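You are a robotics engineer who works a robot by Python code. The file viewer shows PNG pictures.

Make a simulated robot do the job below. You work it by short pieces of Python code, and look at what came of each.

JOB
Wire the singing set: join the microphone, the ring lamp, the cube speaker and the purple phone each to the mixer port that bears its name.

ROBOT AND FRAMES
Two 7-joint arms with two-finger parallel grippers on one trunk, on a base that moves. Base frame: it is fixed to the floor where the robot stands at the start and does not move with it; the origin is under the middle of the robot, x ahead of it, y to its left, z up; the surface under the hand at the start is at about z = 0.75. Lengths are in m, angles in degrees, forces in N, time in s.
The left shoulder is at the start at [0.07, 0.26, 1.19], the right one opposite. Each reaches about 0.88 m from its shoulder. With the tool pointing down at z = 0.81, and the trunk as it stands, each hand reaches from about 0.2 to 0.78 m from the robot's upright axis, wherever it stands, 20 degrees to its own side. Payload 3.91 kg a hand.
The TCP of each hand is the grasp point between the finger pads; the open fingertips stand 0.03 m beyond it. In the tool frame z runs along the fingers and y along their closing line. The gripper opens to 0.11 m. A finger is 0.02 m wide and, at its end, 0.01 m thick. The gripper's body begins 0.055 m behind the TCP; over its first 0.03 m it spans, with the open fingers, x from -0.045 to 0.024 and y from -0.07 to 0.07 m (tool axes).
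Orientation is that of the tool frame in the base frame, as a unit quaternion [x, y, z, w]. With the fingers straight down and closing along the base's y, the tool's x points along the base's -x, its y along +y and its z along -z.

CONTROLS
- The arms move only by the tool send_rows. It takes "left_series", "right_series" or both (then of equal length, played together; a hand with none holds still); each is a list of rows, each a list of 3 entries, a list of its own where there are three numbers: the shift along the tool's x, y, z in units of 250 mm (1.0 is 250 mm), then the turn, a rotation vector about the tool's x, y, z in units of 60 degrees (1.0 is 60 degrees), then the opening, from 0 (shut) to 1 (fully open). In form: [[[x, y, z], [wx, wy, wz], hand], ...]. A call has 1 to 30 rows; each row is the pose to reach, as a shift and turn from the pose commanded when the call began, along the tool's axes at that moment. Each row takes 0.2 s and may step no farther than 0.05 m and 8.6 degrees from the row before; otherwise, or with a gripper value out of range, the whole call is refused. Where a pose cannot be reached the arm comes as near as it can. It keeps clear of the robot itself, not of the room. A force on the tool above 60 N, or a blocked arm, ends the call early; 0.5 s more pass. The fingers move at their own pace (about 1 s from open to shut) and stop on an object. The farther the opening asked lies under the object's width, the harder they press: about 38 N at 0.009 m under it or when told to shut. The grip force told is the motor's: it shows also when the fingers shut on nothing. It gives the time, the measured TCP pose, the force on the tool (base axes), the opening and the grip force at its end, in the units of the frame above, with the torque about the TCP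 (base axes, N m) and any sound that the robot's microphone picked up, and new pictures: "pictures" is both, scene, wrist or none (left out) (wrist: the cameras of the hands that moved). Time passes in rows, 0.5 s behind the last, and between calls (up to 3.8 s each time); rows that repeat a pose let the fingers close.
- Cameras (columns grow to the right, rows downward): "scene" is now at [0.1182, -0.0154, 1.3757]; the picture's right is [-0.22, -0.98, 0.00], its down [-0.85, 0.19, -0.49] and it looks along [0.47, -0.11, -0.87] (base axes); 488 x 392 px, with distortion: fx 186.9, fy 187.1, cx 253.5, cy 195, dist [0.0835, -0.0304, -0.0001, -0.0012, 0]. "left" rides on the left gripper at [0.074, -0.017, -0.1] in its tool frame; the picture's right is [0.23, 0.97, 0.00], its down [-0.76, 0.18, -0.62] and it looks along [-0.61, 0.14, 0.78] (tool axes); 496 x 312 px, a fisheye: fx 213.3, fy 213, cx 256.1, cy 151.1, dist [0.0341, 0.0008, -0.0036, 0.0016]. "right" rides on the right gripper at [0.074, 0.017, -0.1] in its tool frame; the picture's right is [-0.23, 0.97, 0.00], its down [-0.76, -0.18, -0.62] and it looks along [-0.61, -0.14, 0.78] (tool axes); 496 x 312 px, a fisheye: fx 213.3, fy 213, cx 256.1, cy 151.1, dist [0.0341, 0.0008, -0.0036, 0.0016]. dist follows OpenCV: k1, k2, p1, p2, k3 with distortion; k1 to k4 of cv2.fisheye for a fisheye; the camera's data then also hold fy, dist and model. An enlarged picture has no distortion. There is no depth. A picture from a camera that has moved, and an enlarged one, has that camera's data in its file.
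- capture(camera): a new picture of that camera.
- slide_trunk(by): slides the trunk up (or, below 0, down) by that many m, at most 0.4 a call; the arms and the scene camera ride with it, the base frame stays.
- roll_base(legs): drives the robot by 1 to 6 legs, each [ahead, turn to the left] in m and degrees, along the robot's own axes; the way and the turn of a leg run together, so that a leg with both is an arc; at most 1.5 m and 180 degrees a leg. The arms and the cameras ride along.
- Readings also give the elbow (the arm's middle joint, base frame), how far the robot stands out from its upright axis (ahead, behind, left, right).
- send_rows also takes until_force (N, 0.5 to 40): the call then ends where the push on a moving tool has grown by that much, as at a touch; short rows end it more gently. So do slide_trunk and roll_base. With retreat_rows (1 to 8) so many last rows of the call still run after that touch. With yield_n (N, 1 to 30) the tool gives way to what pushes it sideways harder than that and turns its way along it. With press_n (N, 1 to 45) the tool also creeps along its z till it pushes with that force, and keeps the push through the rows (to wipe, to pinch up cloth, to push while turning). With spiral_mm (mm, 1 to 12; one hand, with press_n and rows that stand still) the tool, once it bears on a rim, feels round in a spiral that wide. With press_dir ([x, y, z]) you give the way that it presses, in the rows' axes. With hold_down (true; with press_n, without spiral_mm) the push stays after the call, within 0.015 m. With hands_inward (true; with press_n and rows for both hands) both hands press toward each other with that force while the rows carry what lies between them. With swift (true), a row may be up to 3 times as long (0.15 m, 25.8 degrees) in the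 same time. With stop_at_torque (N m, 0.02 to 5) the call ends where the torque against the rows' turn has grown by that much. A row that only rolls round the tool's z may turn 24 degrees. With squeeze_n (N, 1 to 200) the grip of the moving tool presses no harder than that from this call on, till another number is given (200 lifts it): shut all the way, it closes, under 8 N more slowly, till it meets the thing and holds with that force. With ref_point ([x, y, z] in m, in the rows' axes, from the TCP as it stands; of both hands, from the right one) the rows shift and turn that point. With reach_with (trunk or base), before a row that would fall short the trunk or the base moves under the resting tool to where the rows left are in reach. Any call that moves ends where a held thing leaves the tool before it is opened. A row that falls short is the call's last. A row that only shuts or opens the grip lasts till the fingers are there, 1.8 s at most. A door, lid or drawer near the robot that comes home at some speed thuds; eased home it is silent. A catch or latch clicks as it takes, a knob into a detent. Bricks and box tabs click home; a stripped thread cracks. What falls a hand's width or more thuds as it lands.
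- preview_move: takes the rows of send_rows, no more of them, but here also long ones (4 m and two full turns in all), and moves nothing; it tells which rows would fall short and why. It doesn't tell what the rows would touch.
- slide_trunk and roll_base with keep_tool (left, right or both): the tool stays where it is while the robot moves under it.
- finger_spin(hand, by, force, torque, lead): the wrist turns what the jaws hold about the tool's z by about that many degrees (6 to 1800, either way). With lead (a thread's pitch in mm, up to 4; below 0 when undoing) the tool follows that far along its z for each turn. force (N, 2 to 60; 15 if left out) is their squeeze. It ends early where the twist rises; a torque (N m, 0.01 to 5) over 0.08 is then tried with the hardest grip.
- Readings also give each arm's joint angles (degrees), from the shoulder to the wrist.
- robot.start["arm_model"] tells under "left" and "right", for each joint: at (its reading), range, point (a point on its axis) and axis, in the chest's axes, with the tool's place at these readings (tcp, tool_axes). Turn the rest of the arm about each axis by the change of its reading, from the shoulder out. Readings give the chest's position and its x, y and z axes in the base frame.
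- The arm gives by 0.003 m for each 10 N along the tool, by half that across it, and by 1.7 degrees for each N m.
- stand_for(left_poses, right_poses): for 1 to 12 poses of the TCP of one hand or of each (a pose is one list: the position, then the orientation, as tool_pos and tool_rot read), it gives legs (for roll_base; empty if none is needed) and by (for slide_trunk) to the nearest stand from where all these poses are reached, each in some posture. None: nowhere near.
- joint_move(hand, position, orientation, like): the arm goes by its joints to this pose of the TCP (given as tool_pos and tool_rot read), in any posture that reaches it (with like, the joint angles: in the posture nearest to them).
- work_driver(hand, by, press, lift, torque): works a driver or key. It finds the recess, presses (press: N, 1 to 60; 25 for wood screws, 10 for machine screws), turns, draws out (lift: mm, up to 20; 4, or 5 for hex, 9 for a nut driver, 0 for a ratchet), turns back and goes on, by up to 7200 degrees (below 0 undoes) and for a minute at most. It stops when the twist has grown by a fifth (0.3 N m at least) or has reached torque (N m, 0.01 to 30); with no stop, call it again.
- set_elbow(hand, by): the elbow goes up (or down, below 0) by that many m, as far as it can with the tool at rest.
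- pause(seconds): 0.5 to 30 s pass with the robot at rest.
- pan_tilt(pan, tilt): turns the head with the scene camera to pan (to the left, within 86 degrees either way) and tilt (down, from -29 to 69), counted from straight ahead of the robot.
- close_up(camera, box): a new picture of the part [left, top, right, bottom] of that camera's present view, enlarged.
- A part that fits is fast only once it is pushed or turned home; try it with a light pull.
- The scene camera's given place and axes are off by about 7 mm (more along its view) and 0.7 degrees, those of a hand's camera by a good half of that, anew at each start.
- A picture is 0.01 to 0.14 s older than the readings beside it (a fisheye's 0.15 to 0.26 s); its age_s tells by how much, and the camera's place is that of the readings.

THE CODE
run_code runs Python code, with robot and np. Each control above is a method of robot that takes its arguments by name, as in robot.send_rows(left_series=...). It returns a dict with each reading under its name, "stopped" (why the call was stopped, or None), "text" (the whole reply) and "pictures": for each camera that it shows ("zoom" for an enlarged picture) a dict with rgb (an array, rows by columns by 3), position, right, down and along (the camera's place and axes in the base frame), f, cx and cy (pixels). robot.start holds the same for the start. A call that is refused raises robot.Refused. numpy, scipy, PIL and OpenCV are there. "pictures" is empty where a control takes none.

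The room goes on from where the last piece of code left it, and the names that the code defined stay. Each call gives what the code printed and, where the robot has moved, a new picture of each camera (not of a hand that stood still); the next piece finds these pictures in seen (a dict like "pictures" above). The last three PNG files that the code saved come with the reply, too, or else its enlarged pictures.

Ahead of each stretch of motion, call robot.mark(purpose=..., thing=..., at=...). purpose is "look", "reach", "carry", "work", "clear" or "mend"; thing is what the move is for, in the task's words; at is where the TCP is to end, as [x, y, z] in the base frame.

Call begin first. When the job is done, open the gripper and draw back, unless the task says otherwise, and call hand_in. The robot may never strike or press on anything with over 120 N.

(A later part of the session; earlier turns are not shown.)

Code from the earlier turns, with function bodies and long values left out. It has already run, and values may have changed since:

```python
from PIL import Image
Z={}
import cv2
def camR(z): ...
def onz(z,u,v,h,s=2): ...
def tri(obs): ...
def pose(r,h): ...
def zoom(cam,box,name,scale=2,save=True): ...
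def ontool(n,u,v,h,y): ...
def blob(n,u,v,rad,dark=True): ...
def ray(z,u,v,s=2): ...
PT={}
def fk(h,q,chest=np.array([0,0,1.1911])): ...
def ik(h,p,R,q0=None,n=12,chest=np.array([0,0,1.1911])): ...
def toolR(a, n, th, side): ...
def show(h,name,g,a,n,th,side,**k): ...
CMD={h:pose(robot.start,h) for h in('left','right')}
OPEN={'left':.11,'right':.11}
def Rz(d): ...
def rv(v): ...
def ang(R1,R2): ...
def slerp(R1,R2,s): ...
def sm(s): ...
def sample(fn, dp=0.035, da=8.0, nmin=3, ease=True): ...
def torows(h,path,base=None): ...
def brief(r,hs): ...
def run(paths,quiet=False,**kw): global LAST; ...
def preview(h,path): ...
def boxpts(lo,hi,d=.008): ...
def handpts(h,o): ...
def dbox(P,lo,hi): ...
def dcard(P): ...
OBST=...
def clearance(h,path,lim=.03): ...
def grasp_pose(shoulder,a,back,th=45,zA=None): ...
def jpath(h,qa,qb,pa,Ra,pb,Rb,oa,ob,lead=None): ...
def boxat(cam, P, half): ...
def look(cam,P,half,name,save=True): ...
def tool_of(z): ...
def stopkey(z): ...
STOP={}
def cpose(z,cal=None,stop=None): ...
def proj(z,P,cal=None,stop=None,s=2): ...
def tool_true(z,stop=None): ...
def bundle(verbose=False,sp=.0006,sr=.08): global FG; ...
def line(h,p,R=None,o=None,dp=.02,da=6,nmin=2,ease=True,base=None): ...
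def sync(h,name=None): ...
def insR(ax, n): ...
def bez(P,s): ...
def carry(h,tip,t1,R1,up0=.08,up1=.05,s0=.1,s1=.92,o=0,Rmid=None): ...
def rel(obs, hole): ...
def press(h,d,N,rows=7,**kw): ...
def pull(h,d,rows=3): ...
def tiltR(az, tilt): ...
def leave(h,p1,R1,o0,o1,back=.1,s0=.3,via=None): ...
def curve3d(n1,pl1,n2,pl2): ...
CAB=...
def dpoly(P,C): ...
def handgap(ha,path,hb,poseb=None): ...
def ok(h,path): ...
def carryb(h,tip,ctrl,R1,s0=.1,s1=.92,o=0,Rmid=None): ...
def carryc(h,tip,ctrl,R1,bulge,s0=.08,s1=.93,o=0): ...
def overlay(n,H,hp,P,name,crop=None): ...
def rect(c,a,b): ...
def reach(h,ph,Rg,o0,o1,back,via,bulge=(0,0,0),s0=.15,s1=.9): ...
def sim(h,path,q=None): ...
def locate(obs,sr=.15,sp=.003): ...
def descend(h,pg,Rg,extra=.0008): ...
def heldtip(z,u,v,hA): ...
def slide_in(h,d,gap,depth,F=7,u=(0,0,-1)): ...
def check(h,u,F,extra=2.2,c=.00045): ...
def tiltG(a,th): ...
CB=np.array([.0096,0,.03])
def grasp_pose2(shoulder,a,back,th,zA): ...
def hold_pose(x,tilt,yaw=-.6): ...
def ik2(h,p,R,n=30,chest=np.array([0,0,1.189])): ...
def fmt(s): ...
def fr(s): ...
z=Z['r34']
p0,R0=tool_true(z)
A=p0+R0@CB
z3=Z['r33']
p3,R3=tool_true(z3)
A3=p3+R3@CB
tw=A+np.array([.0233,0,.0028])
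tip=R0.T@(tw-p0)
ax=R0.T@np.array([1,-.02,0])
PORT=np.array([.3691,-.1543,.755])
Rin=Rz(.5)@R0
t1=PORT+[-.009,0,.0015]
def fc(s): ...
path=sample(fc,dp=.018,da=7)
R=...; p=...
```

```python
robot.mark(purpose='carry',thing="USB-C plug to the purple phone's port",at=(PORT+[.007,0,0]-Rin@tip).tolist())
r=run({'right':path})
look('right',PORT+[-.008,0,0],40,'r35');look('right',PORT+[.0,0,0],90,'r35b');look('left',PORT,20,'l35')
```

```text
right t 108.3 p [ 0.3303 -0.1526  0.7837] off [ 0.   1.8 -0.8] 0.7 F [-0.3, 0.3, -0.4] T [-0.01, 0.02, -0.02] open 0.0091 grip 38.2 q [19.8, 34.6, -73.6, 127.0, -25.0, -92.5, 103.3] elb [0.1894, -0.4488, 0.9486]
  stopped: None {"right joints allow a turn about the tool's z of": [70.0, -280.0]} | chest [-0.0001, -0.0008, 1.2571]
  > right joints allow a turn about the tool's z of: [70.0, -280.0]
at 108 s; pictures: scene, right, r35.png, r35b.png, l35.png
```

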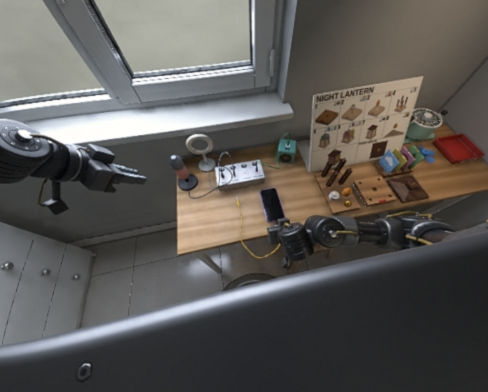

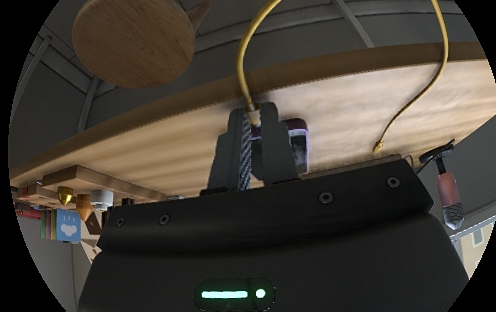

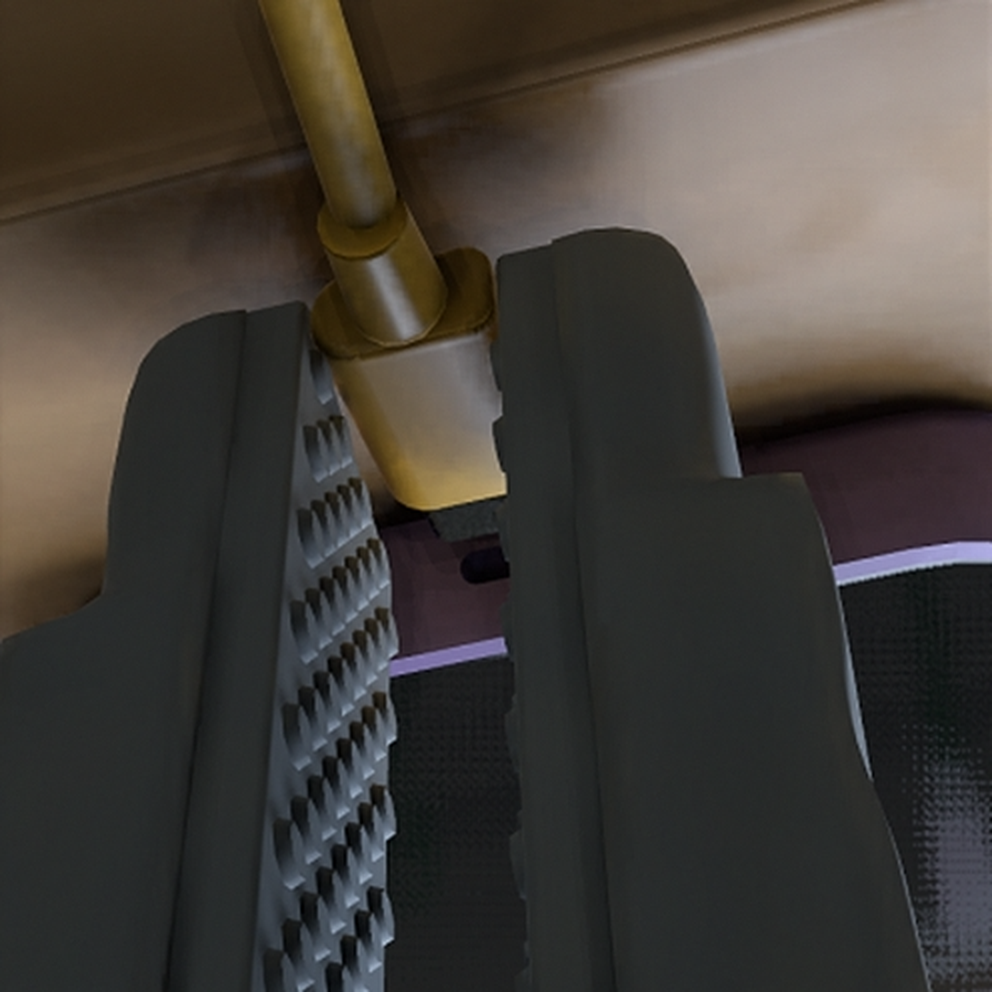

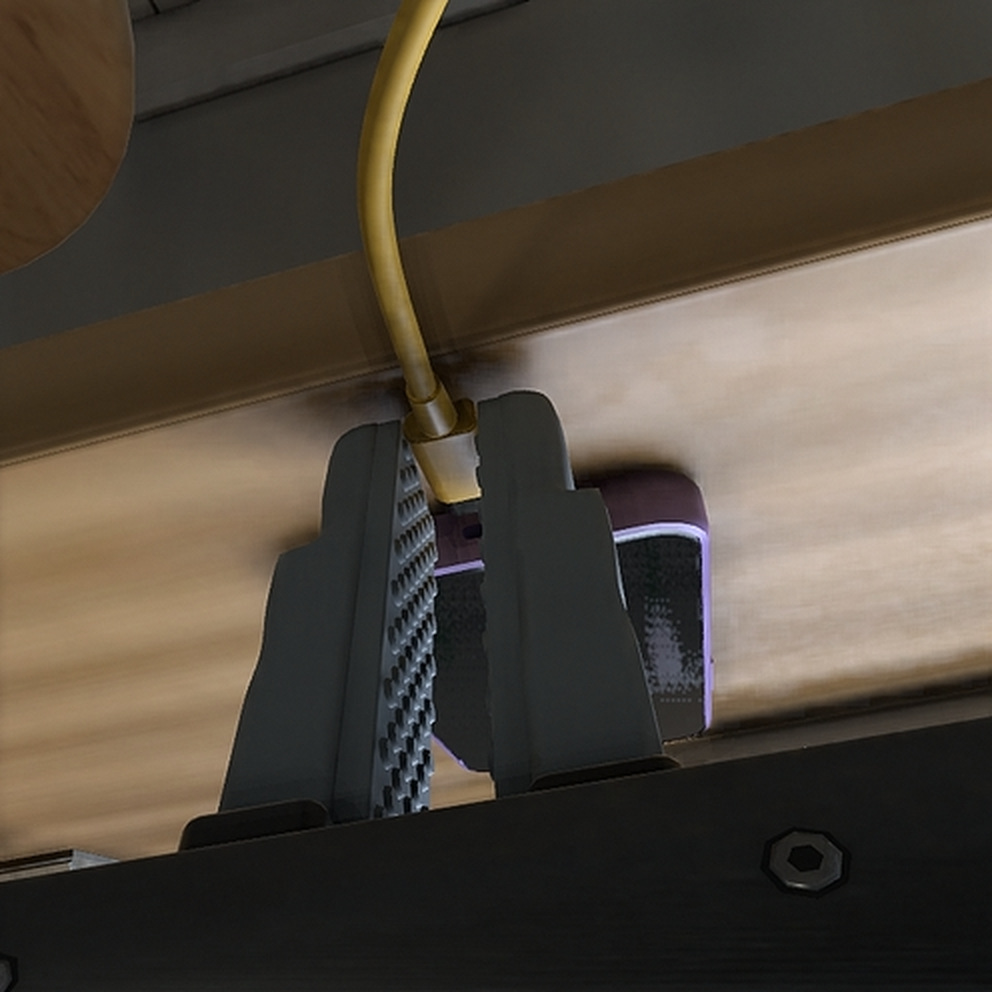

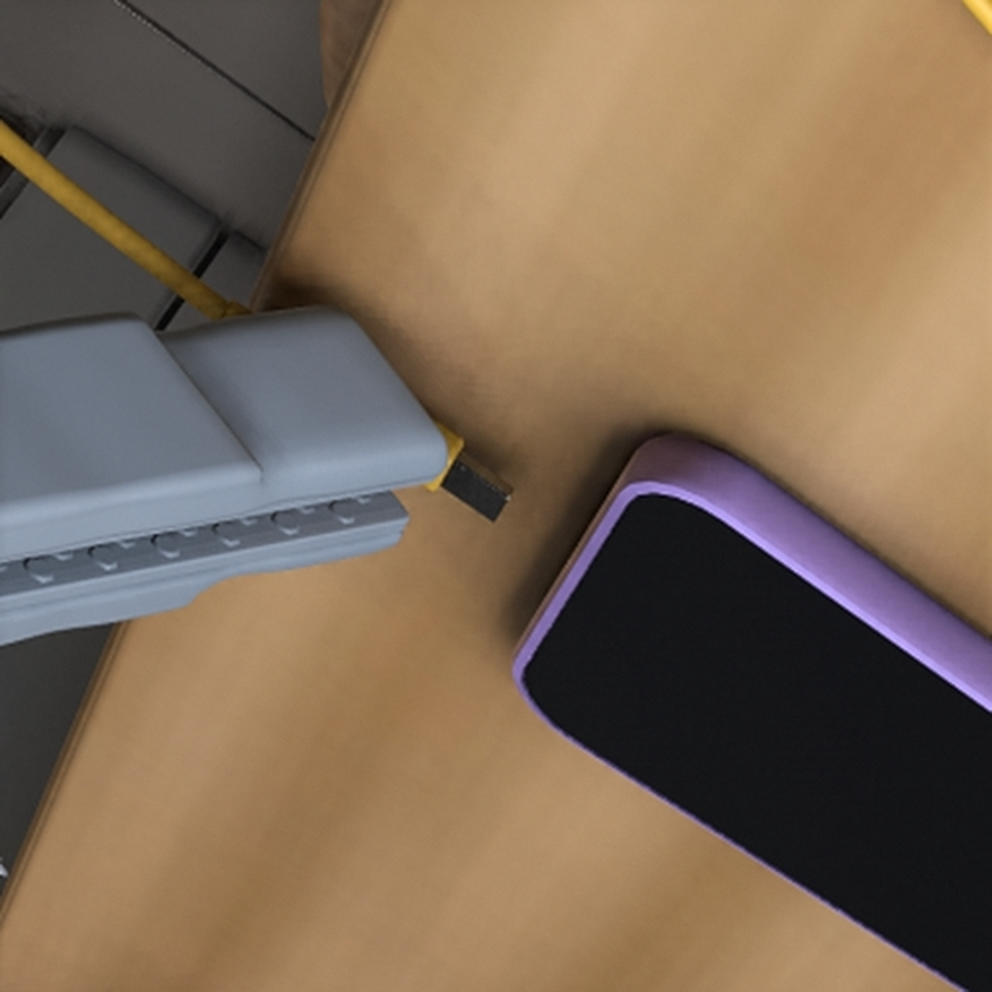

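```python
RHo=tiltR(-72,30);cpt=np.array([.468,-.1555,.7600]);pHo=cpt-RHo@CB
CMD['left']=(np.array([.4603,.2295,1.0497]),CMD['left'][1]);p,R=CMD['left']
def fl(s): return bez([p,np.array([.44,.05,1.0]),pHo+[-.005,0,.1],pHo+[0,0,.012]],s),slerp(R,RHo,sm(s*1.1)),.024*(1-sm(s))+.002*sm(s)
path=sample(fl,dp=.035,da=7)
CAB.append(np.array([[.591,-.029,.83],[.588,-.02,.88],[.575,0,.91],[.55,.025,.89],[.53,.04,.84],[.53,.05,.79]]));OBST['lampcable']=lambda P:dpoly(P,CAB[2])
print(len(path),ok('left',path+[(pHo-[0,0,.012],RHo,0)]));clearance('left',path+[(pHo,RHo,0)],.05)
OPEN['right']=.01;handgap('left',path+[(pHo,RHo,0)],'right',(CMD['right'][0]+[.018,0,0],CMD['right'][1]));OPEN['right']=0
for x in sim('left',path)[2::4]: print(np.round(x[0]),x[1],round(x[2],4))
```

```text
16 every row is in reach
clearance {('fing', 'table'): (0.01, 16), ('fing', 'phone'): (0.002, 16), ('body', 'grcable'): (0.0374, 16), ('body', 'miccable'): (0.0498, 16)}
hand gap 0.014 16
[ 88.  44. -86. 134. -69. -17. 126.] [0.3652 0.4986 1.2517] 0.0
[ 82.  24. -90. 124. -67. -27. 126.] [0.4255 0.3842 1.21  ] 0.0
[ 74.   9. -93. 104. -59. -28. 107.] [0.4338 0.286  1.1528] 0.0
[ 66.  -3. -99.  79. -45. -24.  86.] [0.4104 0.2107 1.0972] 0.0
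at 108 s; pictures: scene
```

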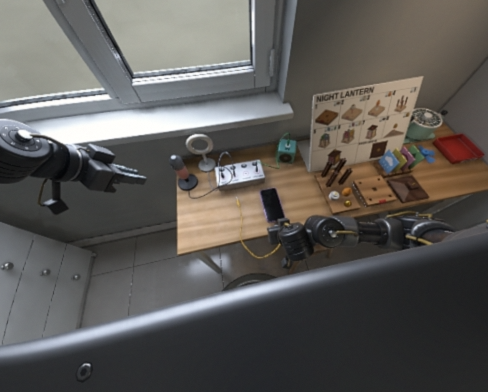

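```python
cpt=np.array([.482,-.1555,.7600]);pHo=cpt-RHo@CB
path=sample(fl,dp=.035,da=7)
print(len(path),ok('left',path+[(pHo-[0,0,.015],RHo,0)]));clearance('left',path+[(pHo,RHo,0)],.05)
OPEN['right']=.01;handgap('left',path+[(pHo,RHo,0)],'right',(CMD['right'][0]+[.018,0,0],CMD['right'][1]));OPEN['right']=0
robot.mark(purpose='reach',thing="purple phone (to steady it)",at=pHo.tolist())
r=run({'left':path})
look('left',[.45,-.155,.76],70,'l36')
```

```text
16 every row is in reach
clearance {('fing', 'table'): (0.01, 16), ('fing', 'phone'): (0.002, 16), ('body', 'grcable'): (0.024, 16), ('body', 'miccable'): (0.044, 16), ('body', 'mixer'): (0.0426, 16), ('body', 'grplug'): (0.0463, 16)}
hand gap 0.027 16
left t 112.0 p [ 0.4815 -0.1495  0.8028] off [ 1.6 -0.4  0. ] 0.37 F [0.4, 0.8, 0.0] T [-0.02, -0.01, -0.02] open 0.0026 grip 0.0 q [65.0, -4.1, -98.9, 73.4, -44.0, -21.3, 82.8] elb [0.4094, 0.2003, 1.0945]
  stopped: None {"left joints allow a turn about the tool's z of": [290.0, -140.0]} | chest [0.0004, -0.0006, 1.2555]
  > left joints allow a turn about the tool's z of: [290.0, -140.0]
at 112 s; pictures: scene, left, l36.png
```

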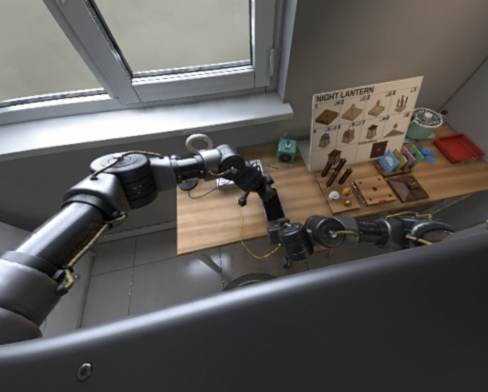

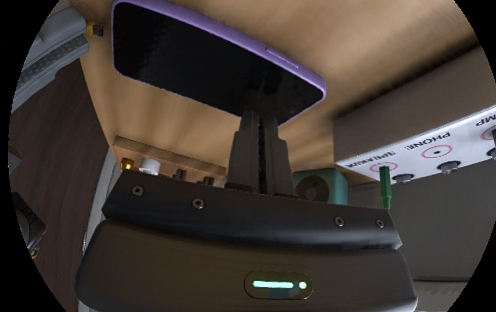

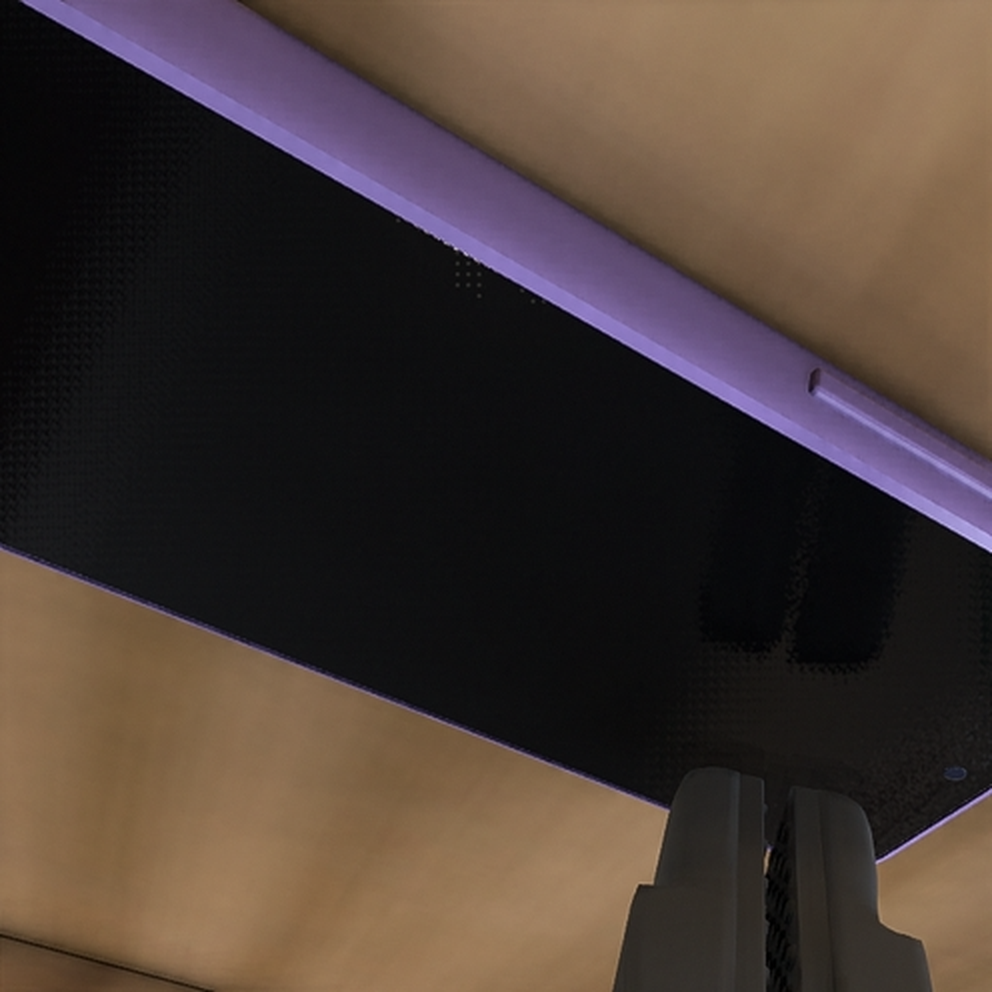

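```python
p,R=CMD['left']
r=run({'left':[(p-[0,0,x],R,OPEN['left']) for x in(.004,.008,.0105,.012,.0135,.015,.0165)]},until_force=3)
robot.mark(purpose='work',thing="purple phone (hold it still)",at=pHo.tolist())
r=press('left',[0,0,-1],18,rows=5,hold_down=True)
look('right',PORT+[-.004,0,0],26,'r37');look('left',PORT+[-.006,0,0],24,'l37');look('left',[.40,-.155,.757],60,'l37b')
```

```text
left t 113.4 p [ 0.4809 -0.1488  0.7921] off [0. 0. 0.] 0.0 F [-0.2, -0.2, 1.0] T [-0.01, 0.01, -0.03] open 0.0026 grip 0.3 q [64.0, -4.3, -99.4, 72.0, -42.8, -21.1, 81.4] elb [0.4058, 0.1998, 1.0884]
  stopped: stopped in row 5 (left hand): the force on the tool changed by as much as was asked; the commanded pose now lies on the row's line, as far along as the tool got {"left joints allow a turn about the tool's z of": [290.0, -140.0], 'stopped in row 5 (left hand)': "the force on the tool changed by as much as was asked; the commanded pose now lies on the row's line, as far along as the tool got"} | chest [0.0004, -0.0007, 1.2554]
  > left joints allow a turn about the tool's z of: [290.0, -140.0]
left t 114.6 p [ 0.4808 -0.1488  0.7919] off [0. 0. 0.] 0.0 F [-3.3, 5.1, 18.1] T [0.05, 0.03, 0.01] open 0.0019 grip 0.1 q [63.7, -4.2, -99.4, 71.8, -42.2, -21.1, 80.8] elb [0.4062, 0.2034, 1.0837]
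  stopped: None {'left_mean force': [-0.82, 2.8, 14.44], 'left_still pressing with': 18, 'right_mean force': [-0.4, 0.18, -0.12], "left joints allow a turn about the tool's z of": [290.0, -140.0]} | chest [-0.0013, -0.0003, 1.2562]
  > left_mean force: [-0.82, 2.8, 14.44]
  > left_still pressing with: 18
  > right_mean force: [-0.4, 0.18, -0.12]
  > left joints allow a turn about the tool's z of: [290.0, -140.0]
at 115 s; pictures: scene, left, r37.png, l37.png, l37b.png
```

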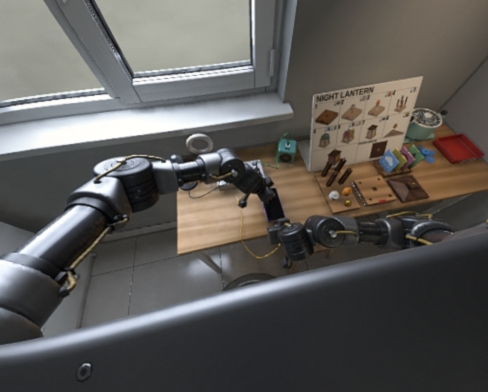

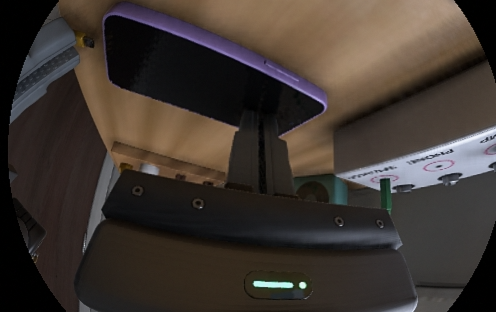

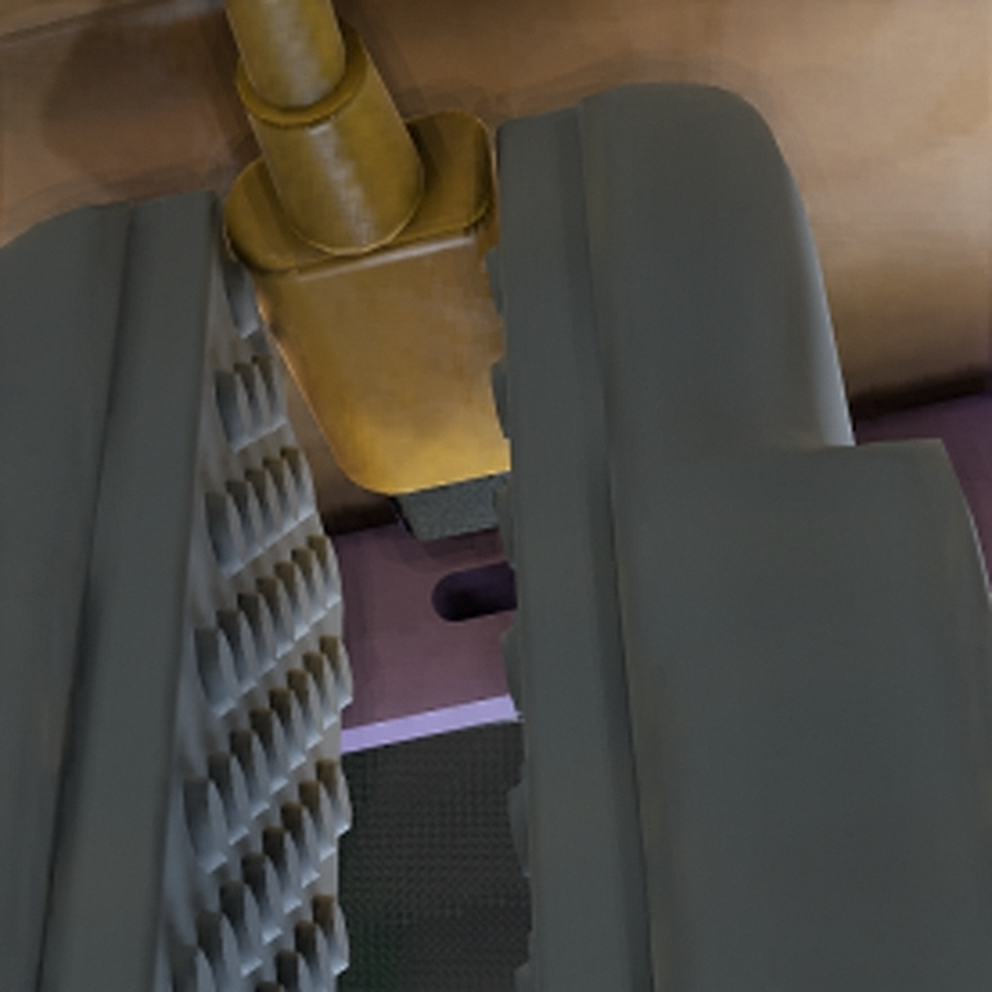

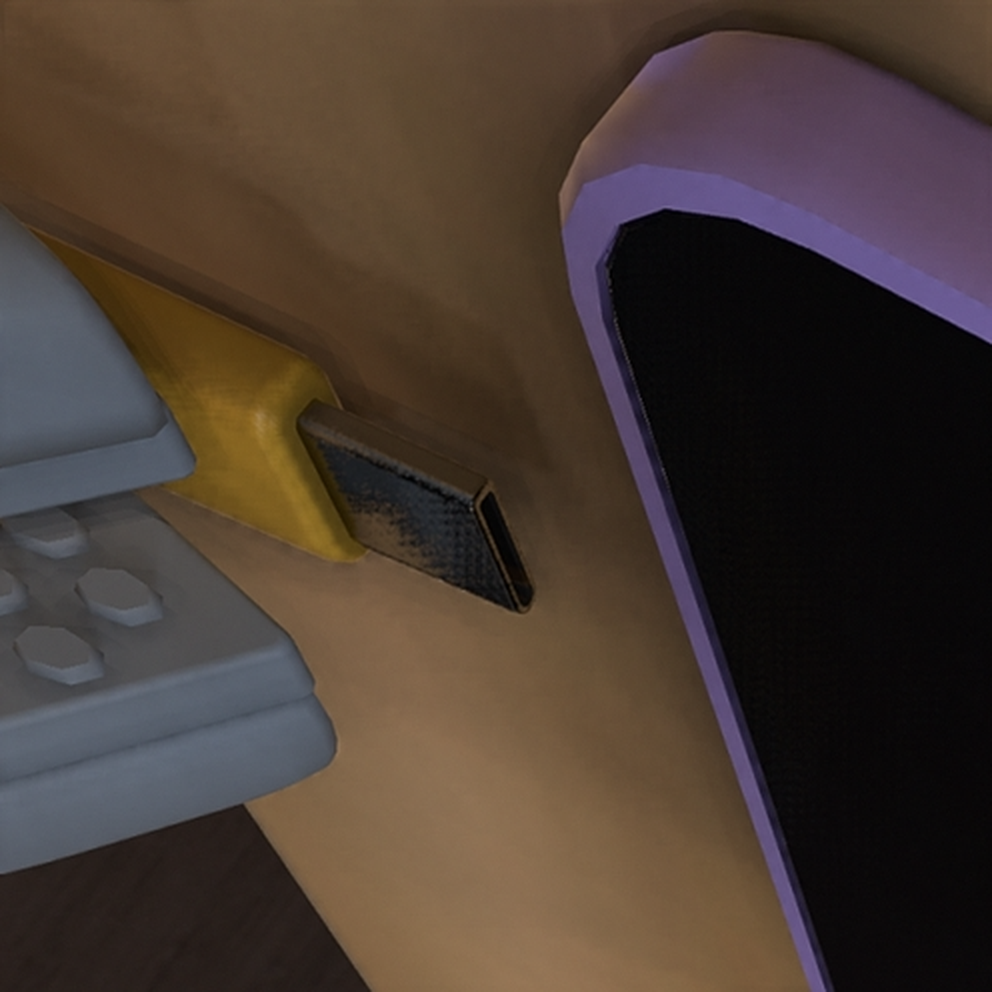

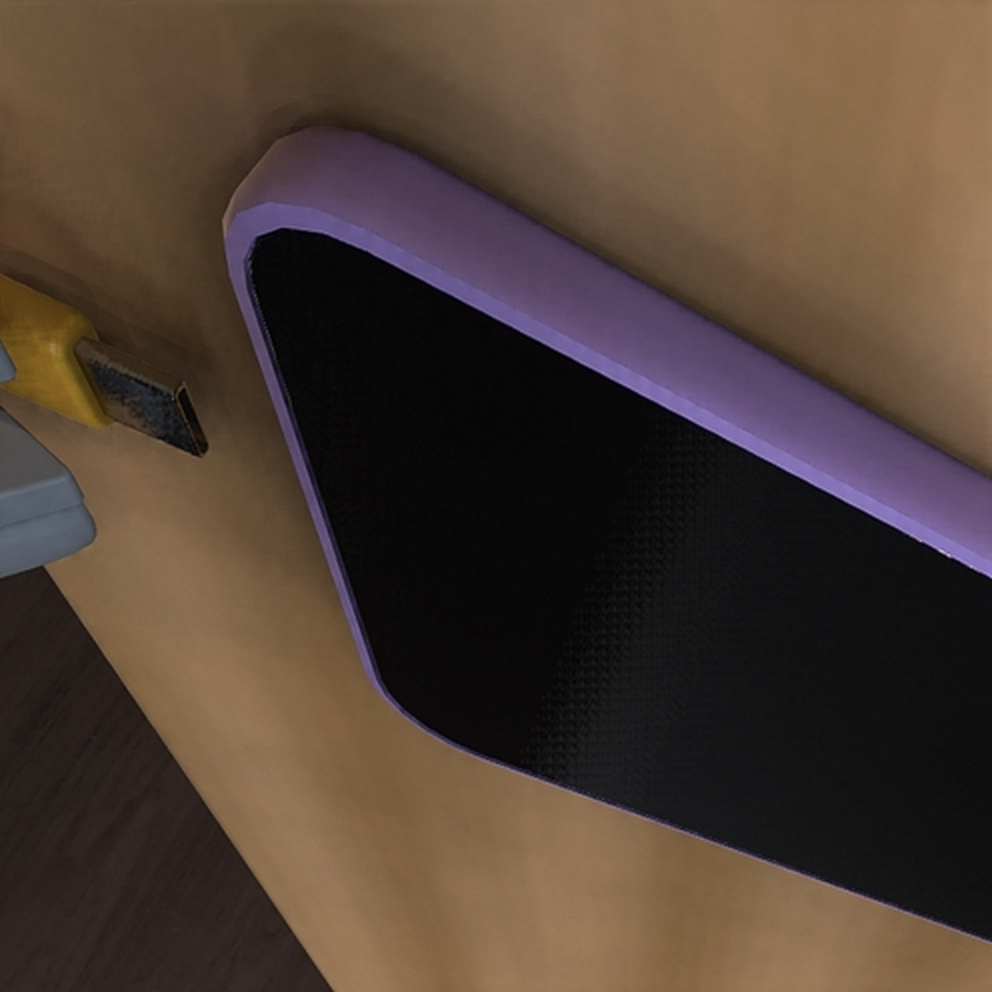

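```python
def onx(z,u,v,x):
    o,d=ray(z,u,v);return o+d*(x-o[0])/d[0]
zr,zl,zb=Z['r37'],Z['l37'],Z['l37b']
pts={k:onx(zr,*uv,.3691) for k,uv in dict(bottom=(365,531),bottom2=(920,407),top=(430,711),pend=(432,600),ptop=(470,619),pbot=(465,570)).items()}
for k,v in pts.items(): print(k,v)
ZT=.75+pts['top'][2]-pts['bottom'][2];print('top',ZT)
print('left edges',[onz(zl,u,v,ZT) for u,v in((575,300),(700,672),(808,990))],[onz(zb,u,v,ZT) for u,v in((420,253),(985,556),(520,775),(985,940))],[onz(zb,u,v,.75) for u,v in((450,172),(985,478))])
print('dot',onz(Z['l36'],955,773,ZT))
for h in(.754,.756,.758): print(h,onz(zl,507,546,h),onz(zl,478,493,h+.0011),onz(zl,519,611,h+.0011),onz(zl,303,420,h+.0011))
for x in(.358,.360,.362): print(x,onx(zr,421,541,x),onx(zr,495,529,x))
print(tool_true(zr)[0]+tool_true(zr)[1]@tip)
```

```text
bottom [ 0.3691 -0.1611  0.7526]
bottom2 [ 0.3691 -0.1349  0.7525]
top [ 0.3691 -0.1591  0.7624]
pend [ 0.3691 -0.1584  0.7568]
ptop [ 0.3691 -0.1567  0.7582]
pbot [ 0.3691 -0.1567  0.7557]
top 0.7598089464014715
left edges [array([ 0.3708, -0.1304,  0.7598]), array([ 0.3706, -0.1527,  0.7598]), array([ 0.3705, -0.1816,  0.7598])] [array([ 0.3853, -0.1187,  0.7598]), array([ 0.4315, -0.1191,  0.7598]), array([ 0.3863, -0.1933,  0.7598]), array([ 0.4539, -0.1928,  0.7598])] [array([ 0.384 , -0.1188,  0.75  ]), array([ 0.4295, -0.1193,  0.75  ])]
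dot [ 0.5108 -0.1557  0.7598]
0.754 [ 0.3588 -0.1568  0.754 ] [ 0.3593 -0.1521  0.7551] [ 0.3588 -0.1605  0.7551] [ 0.3521 -0.1524  0.7551]
0.756 [ 0.3603 -0.1542  0.756 ] [ 0.3608 -0.1496  0.7571] [ 0.3603 -0.1578  0.7571] [ 0.3537 -0.1499  0.7571]
0.758 [ 0.3618 -0.1516  0.758 ] [ 0.3623 -0.147   0.7591] [ 0.3618 -0.1551  0.7591] [ 0.3554 -0.1474  0.7591]
0.358 [ 0.358  -0.1565  0.7598] [ 0.358  -0.1533  0.76  ]
0.36 [ 0.36   -0.1569  0.7587] [ 0.36   -0.1536  0.7589]
0.362 [ 0.362  -0.1573  0.7576] [ 0.362  -0.1539  0.7578]
[ 0.3613 -0.1535  0.7571]
at 115 s; pictures: none, as the robot has not moved
```

```python
p,R=CMD['right'];robot.mark(purpose='work',thing="USB-C plug into the purple phone",at=(p+[.0175,-.001,-.0014]).tolist())
r=run({'right':[(p+np.array([.0085*s,-.001*min(1,s*1.6),-.00145*min(1,s*1.6)]),R,0) for s in(.3,.65,.9,1)]})
look('right',PORT+[-.004,0,.002],24,'r38');look('left',PORT+[-.004,0,0],24,'l38')
```

```text
right t 116.6 p [ 0.3381 -0.1533  0.7838] off [-0.7  2.1  0.7] 0.88 F [-0.1, -0.3, -0.2] T [0.01, 0.01, 0.02] open 0.0091 grip 38.1 q [19.2, 34.7, -71.6, 126.2, -23.7, -91.2, 100.4] elb [0.1906, -0.452, 0.9491]
  stopped: None {'left_still pressing with': 18, "right joints allow a turn about the tool's z of": [80.0, -280.0]} | chest [-0.0015, -0.0002, 1.2562]
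  > left_still pressing with: 18
  > right joints allow a turn about the tool's z of: [80.0, -280.0]
at 117 s; pictures: scene, right, r38.png, l38.png
```

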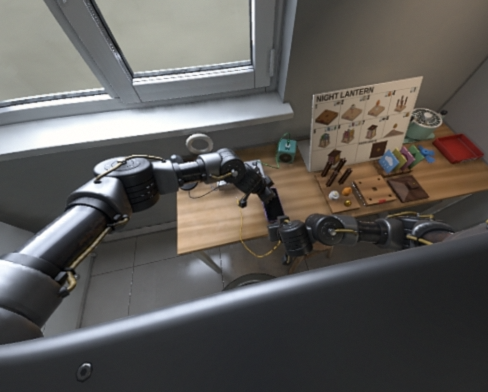

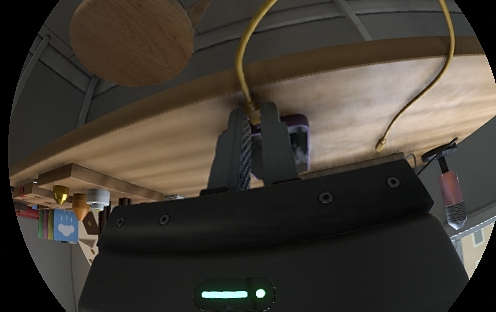

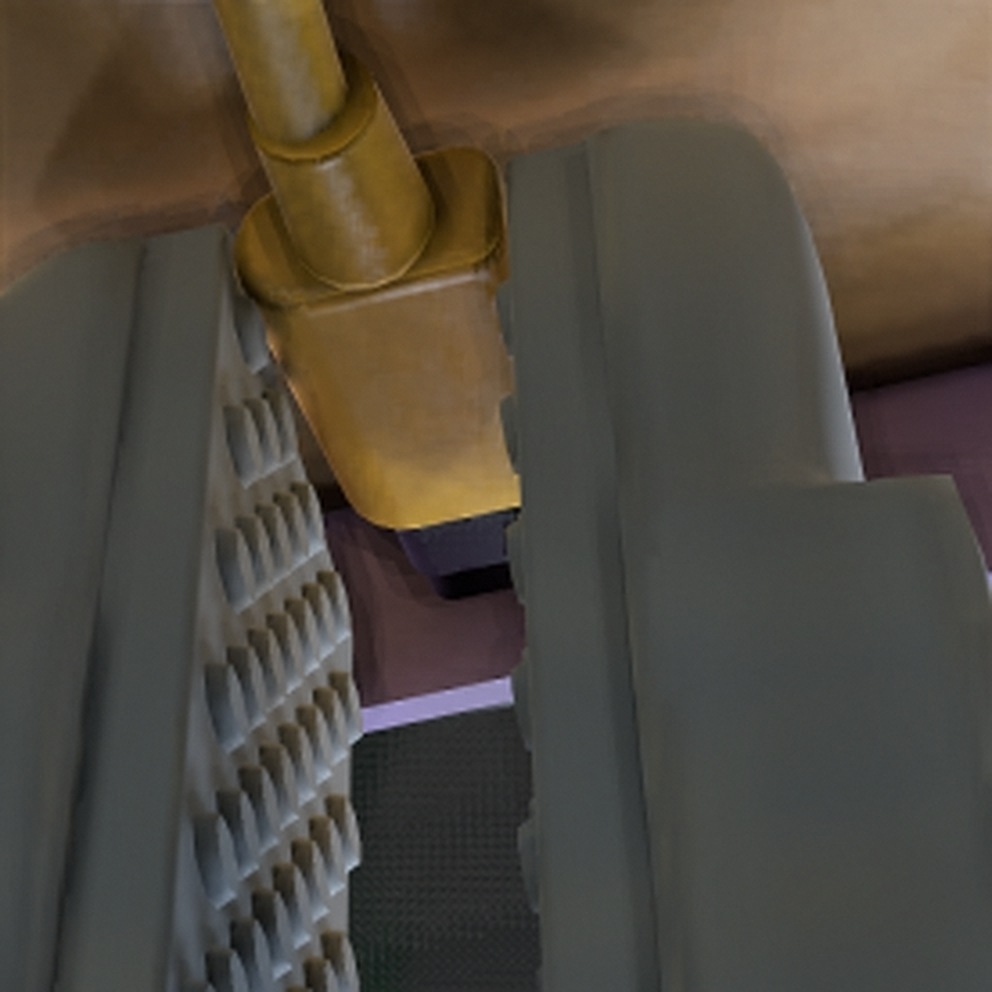

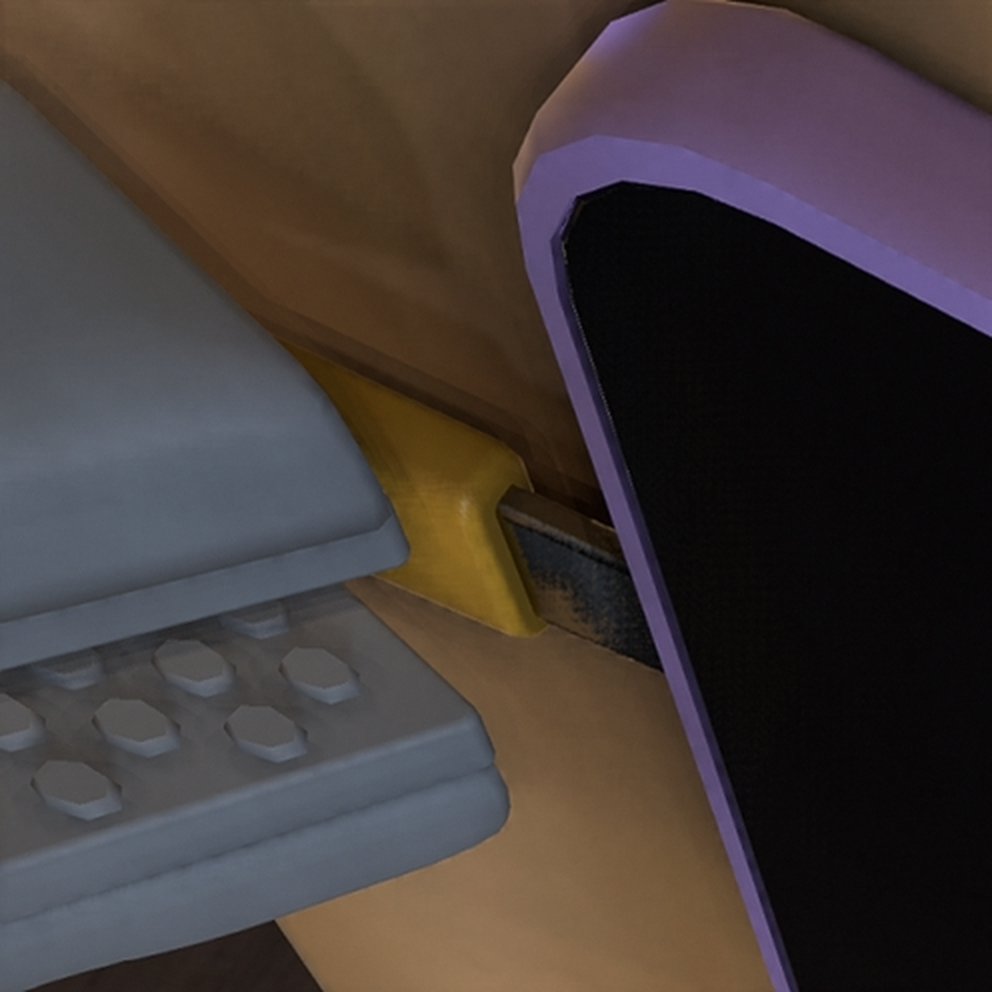

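```python
p,R=CMD['right']
r=run({'right':[(p+np.array([x,.00015,.0002]),R,0) for x in(.001,.002,.003,.004,.005,.006,.007,.008,.009,.01)]},until_force=5)
look('right',PORT+[-.004,0,.002],24,'r39');look('left',PORT+[-.004,0,0],24,'l39')
```

```text
right t 118.4 p [ 0.3399 -0.1538  0.7834] off [0. 0. 0.] 0.0 F [-0.2, 0.4, 1.3] T [0.0, -0.01, 0.0] open 0.0091 grip 37.7 q [19.1, 34.6, -71.4, 126.0, -23.5, -91.2, 99.9] elb [0.1906, -0.452, 0.9491]
  stopped: stopped in row 5 (right hand): the force on the tool changed by as much as was asked; the commanded pose now lies on the row's line, as far along as the tool got {'left_still pressing with': 18, "right joints allow a turn about the tool's z of": [80.0, -280.0], 'stopped in row 5 (right hand)': "the force on the tool changed by as much as was asked; the commanded pose now lies on the row's line, as far along as the tool got"} | chest [-0.0017, -0.0005, 1.2562]
  > left_still pressing with: 18
  > right joints allow a turn about the tool's z of: [80.0, -280.0]
at 118 s; pictures: scene, r39.png, l39.png
```

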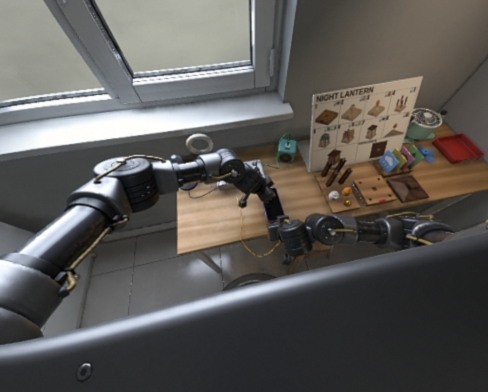

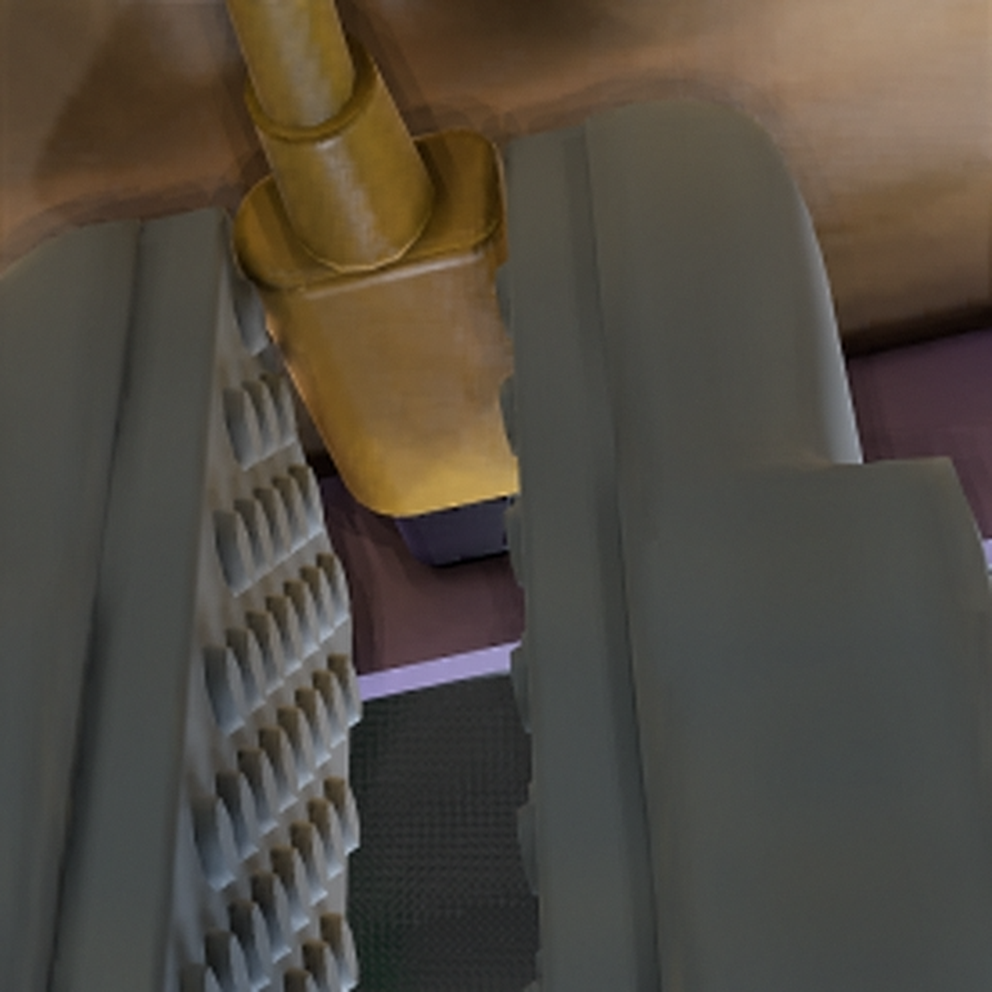

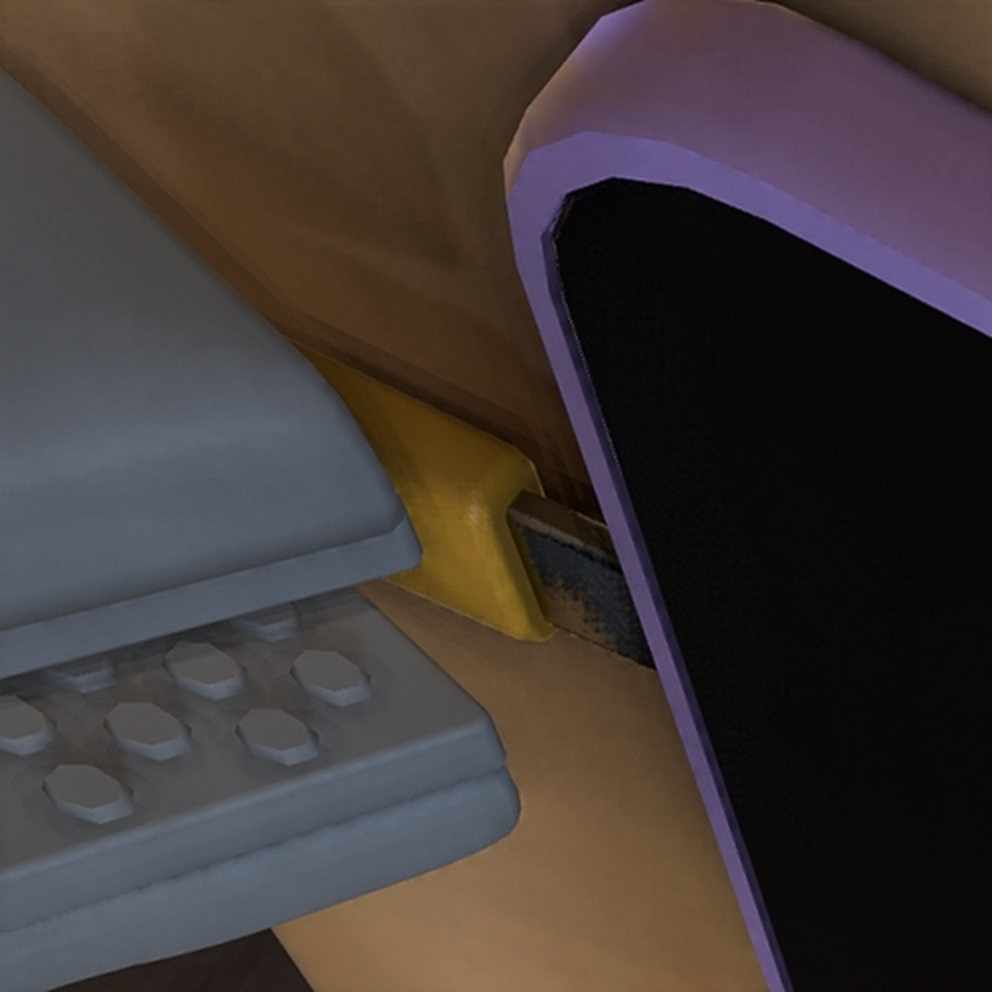

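```python
def crop(n,x0,y0,w,g=.6,k=3.4):
    im=Z[n]['rgb'].astype(np.float32)/255;im=cv2.resize(im,None,fx=2,fy=2,interpolation=cv2.INTER_CUBIC)[y0:y0+w,x0:x0+w]
    im=np.clip(im/.45,0,1)**g;return (cv2.resize(im,(600,600),interpolation=cv2.INTER_CUBIC).clip(0,1)*255).astype(np.uint8)
Image.fromarray(np.hstack([crop('r37',340,480,200),crop('r38',340,480,200),crop('r39',340,480,200)])).save('c.png')
for n in('r37','r38','r39'): print(n,Z[n]['f'],Z[n]['cx'],Z[n]['cy'])
```

```text
r37 1850.3 213.3 477.0
r38 1850.3 218.2 494.8
r39 1850.3 217.6 486.1
at 118 s; pictures: c.png
```

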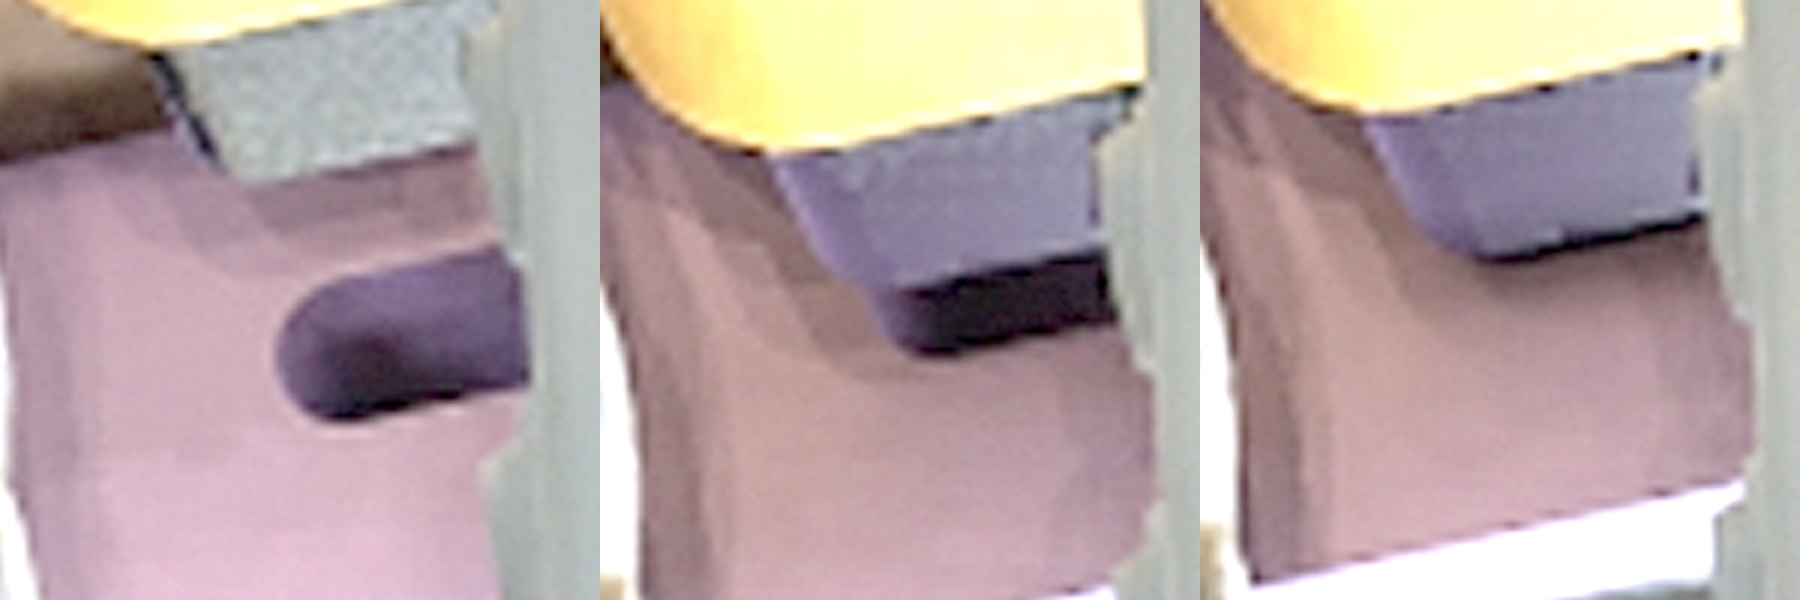

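```python
def solve(nl,root,edge,nr,tiptop,porttop):
    zl,zr=Z[nl],Z[nr];xe=np.mean([onz(zl,u,v,ZT)[0] for u,v in edge]);zp=onx(zr,*porttop,.3691)[2]
    for gap in(0,.0005,.001,.0015,.002,.0025,.003,.010,.011):
        dz=onx(zr,*tiptop,.3691-gap)[2]-zp   # tip's top over the port's top
        h=.75435+.00112+dz;rt=onz(zl,*root,h)
        print(nl,'gap',gap*1000,'dz',round(dz*1000,2),'gap by left',round((xe-rt[0]-.0067)*1000,2),'y root',round(rt[1]*1000,1))
solve('l39',(508,511),[(600,480),(700,785)],'r39',(340+(1600-1200)/3,480+228/3),(340+(1604-1200)/3,480+243/3))
solve('l38',(498,505),[(600,458),(700,757)],'r38',(340+(1000-600)/3,480+270/3),(340+(1014-600)/3,480+342/3))
print(onz(Z['l37'],303,420,.7569),onz(Z['l37'],478,493,.7569))
Image.fromarray(np.hstack([crop('l37',270,370,300,.7),crop('l39',440,420,300,.7)])).save('c.png')
```

```text
l39 gap 0 dz -0.26 gap by left 1.28 y root -152.3
l39 gap 0.5 dz 0.02 gap by left 1.09 y root -151.9
l39 gap 1.0 dz 0.29 gap by left 0.9 y root -151.6
l39 gap 1.5 dz 0.56 gap by left 0.71 y root -151.3
l39 gap 2.0 dz 0.83 gap by left 0.52 y root -150.9
l39 gap 2.5 dz 1.1 gap by left 0.33 y root -150.6
l39 gap 3.0 dz 1.38 gap by left 0.13 y root -150.2
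l39 gap 10.0 dz 5.19 gap by left -2.54 y root -145.4
l39 gap 11.0 dz 5.73 gap by left -2.93 y root -144.7
l38 gap 0 dz -1.21 gap by left 2.87 y root -153.5
l38 gap 0.5 dz -0.94 gap by left 2.67 y root -153.1
l38 gap 1.0 dz -0.67 gap by left 2.48 y root -152.8
l38 gap 1.5 dz -0.4 gap by left 2.29 y root -152.4
l38 gap 2.0 dz -0.12 gap by left 2.09 y root -152.1
l38 gap 2.5 dz 0.15 gap by left 1.9 y root -151.7
l38 gap 3.0 dz 0.42 gap by left 1.71 y root -151.4
l38 gap 10.0 dz 4.24 gap by left -1.01 y root -146.6
l38 gap 11.0 dz 4.78 gap by left -1.39 y root -145.9
[ 0.3536 -0.1502  0.7569] [ 0.3607 -0.1498  0.7569]
at 118 s; pictures: c.png
```

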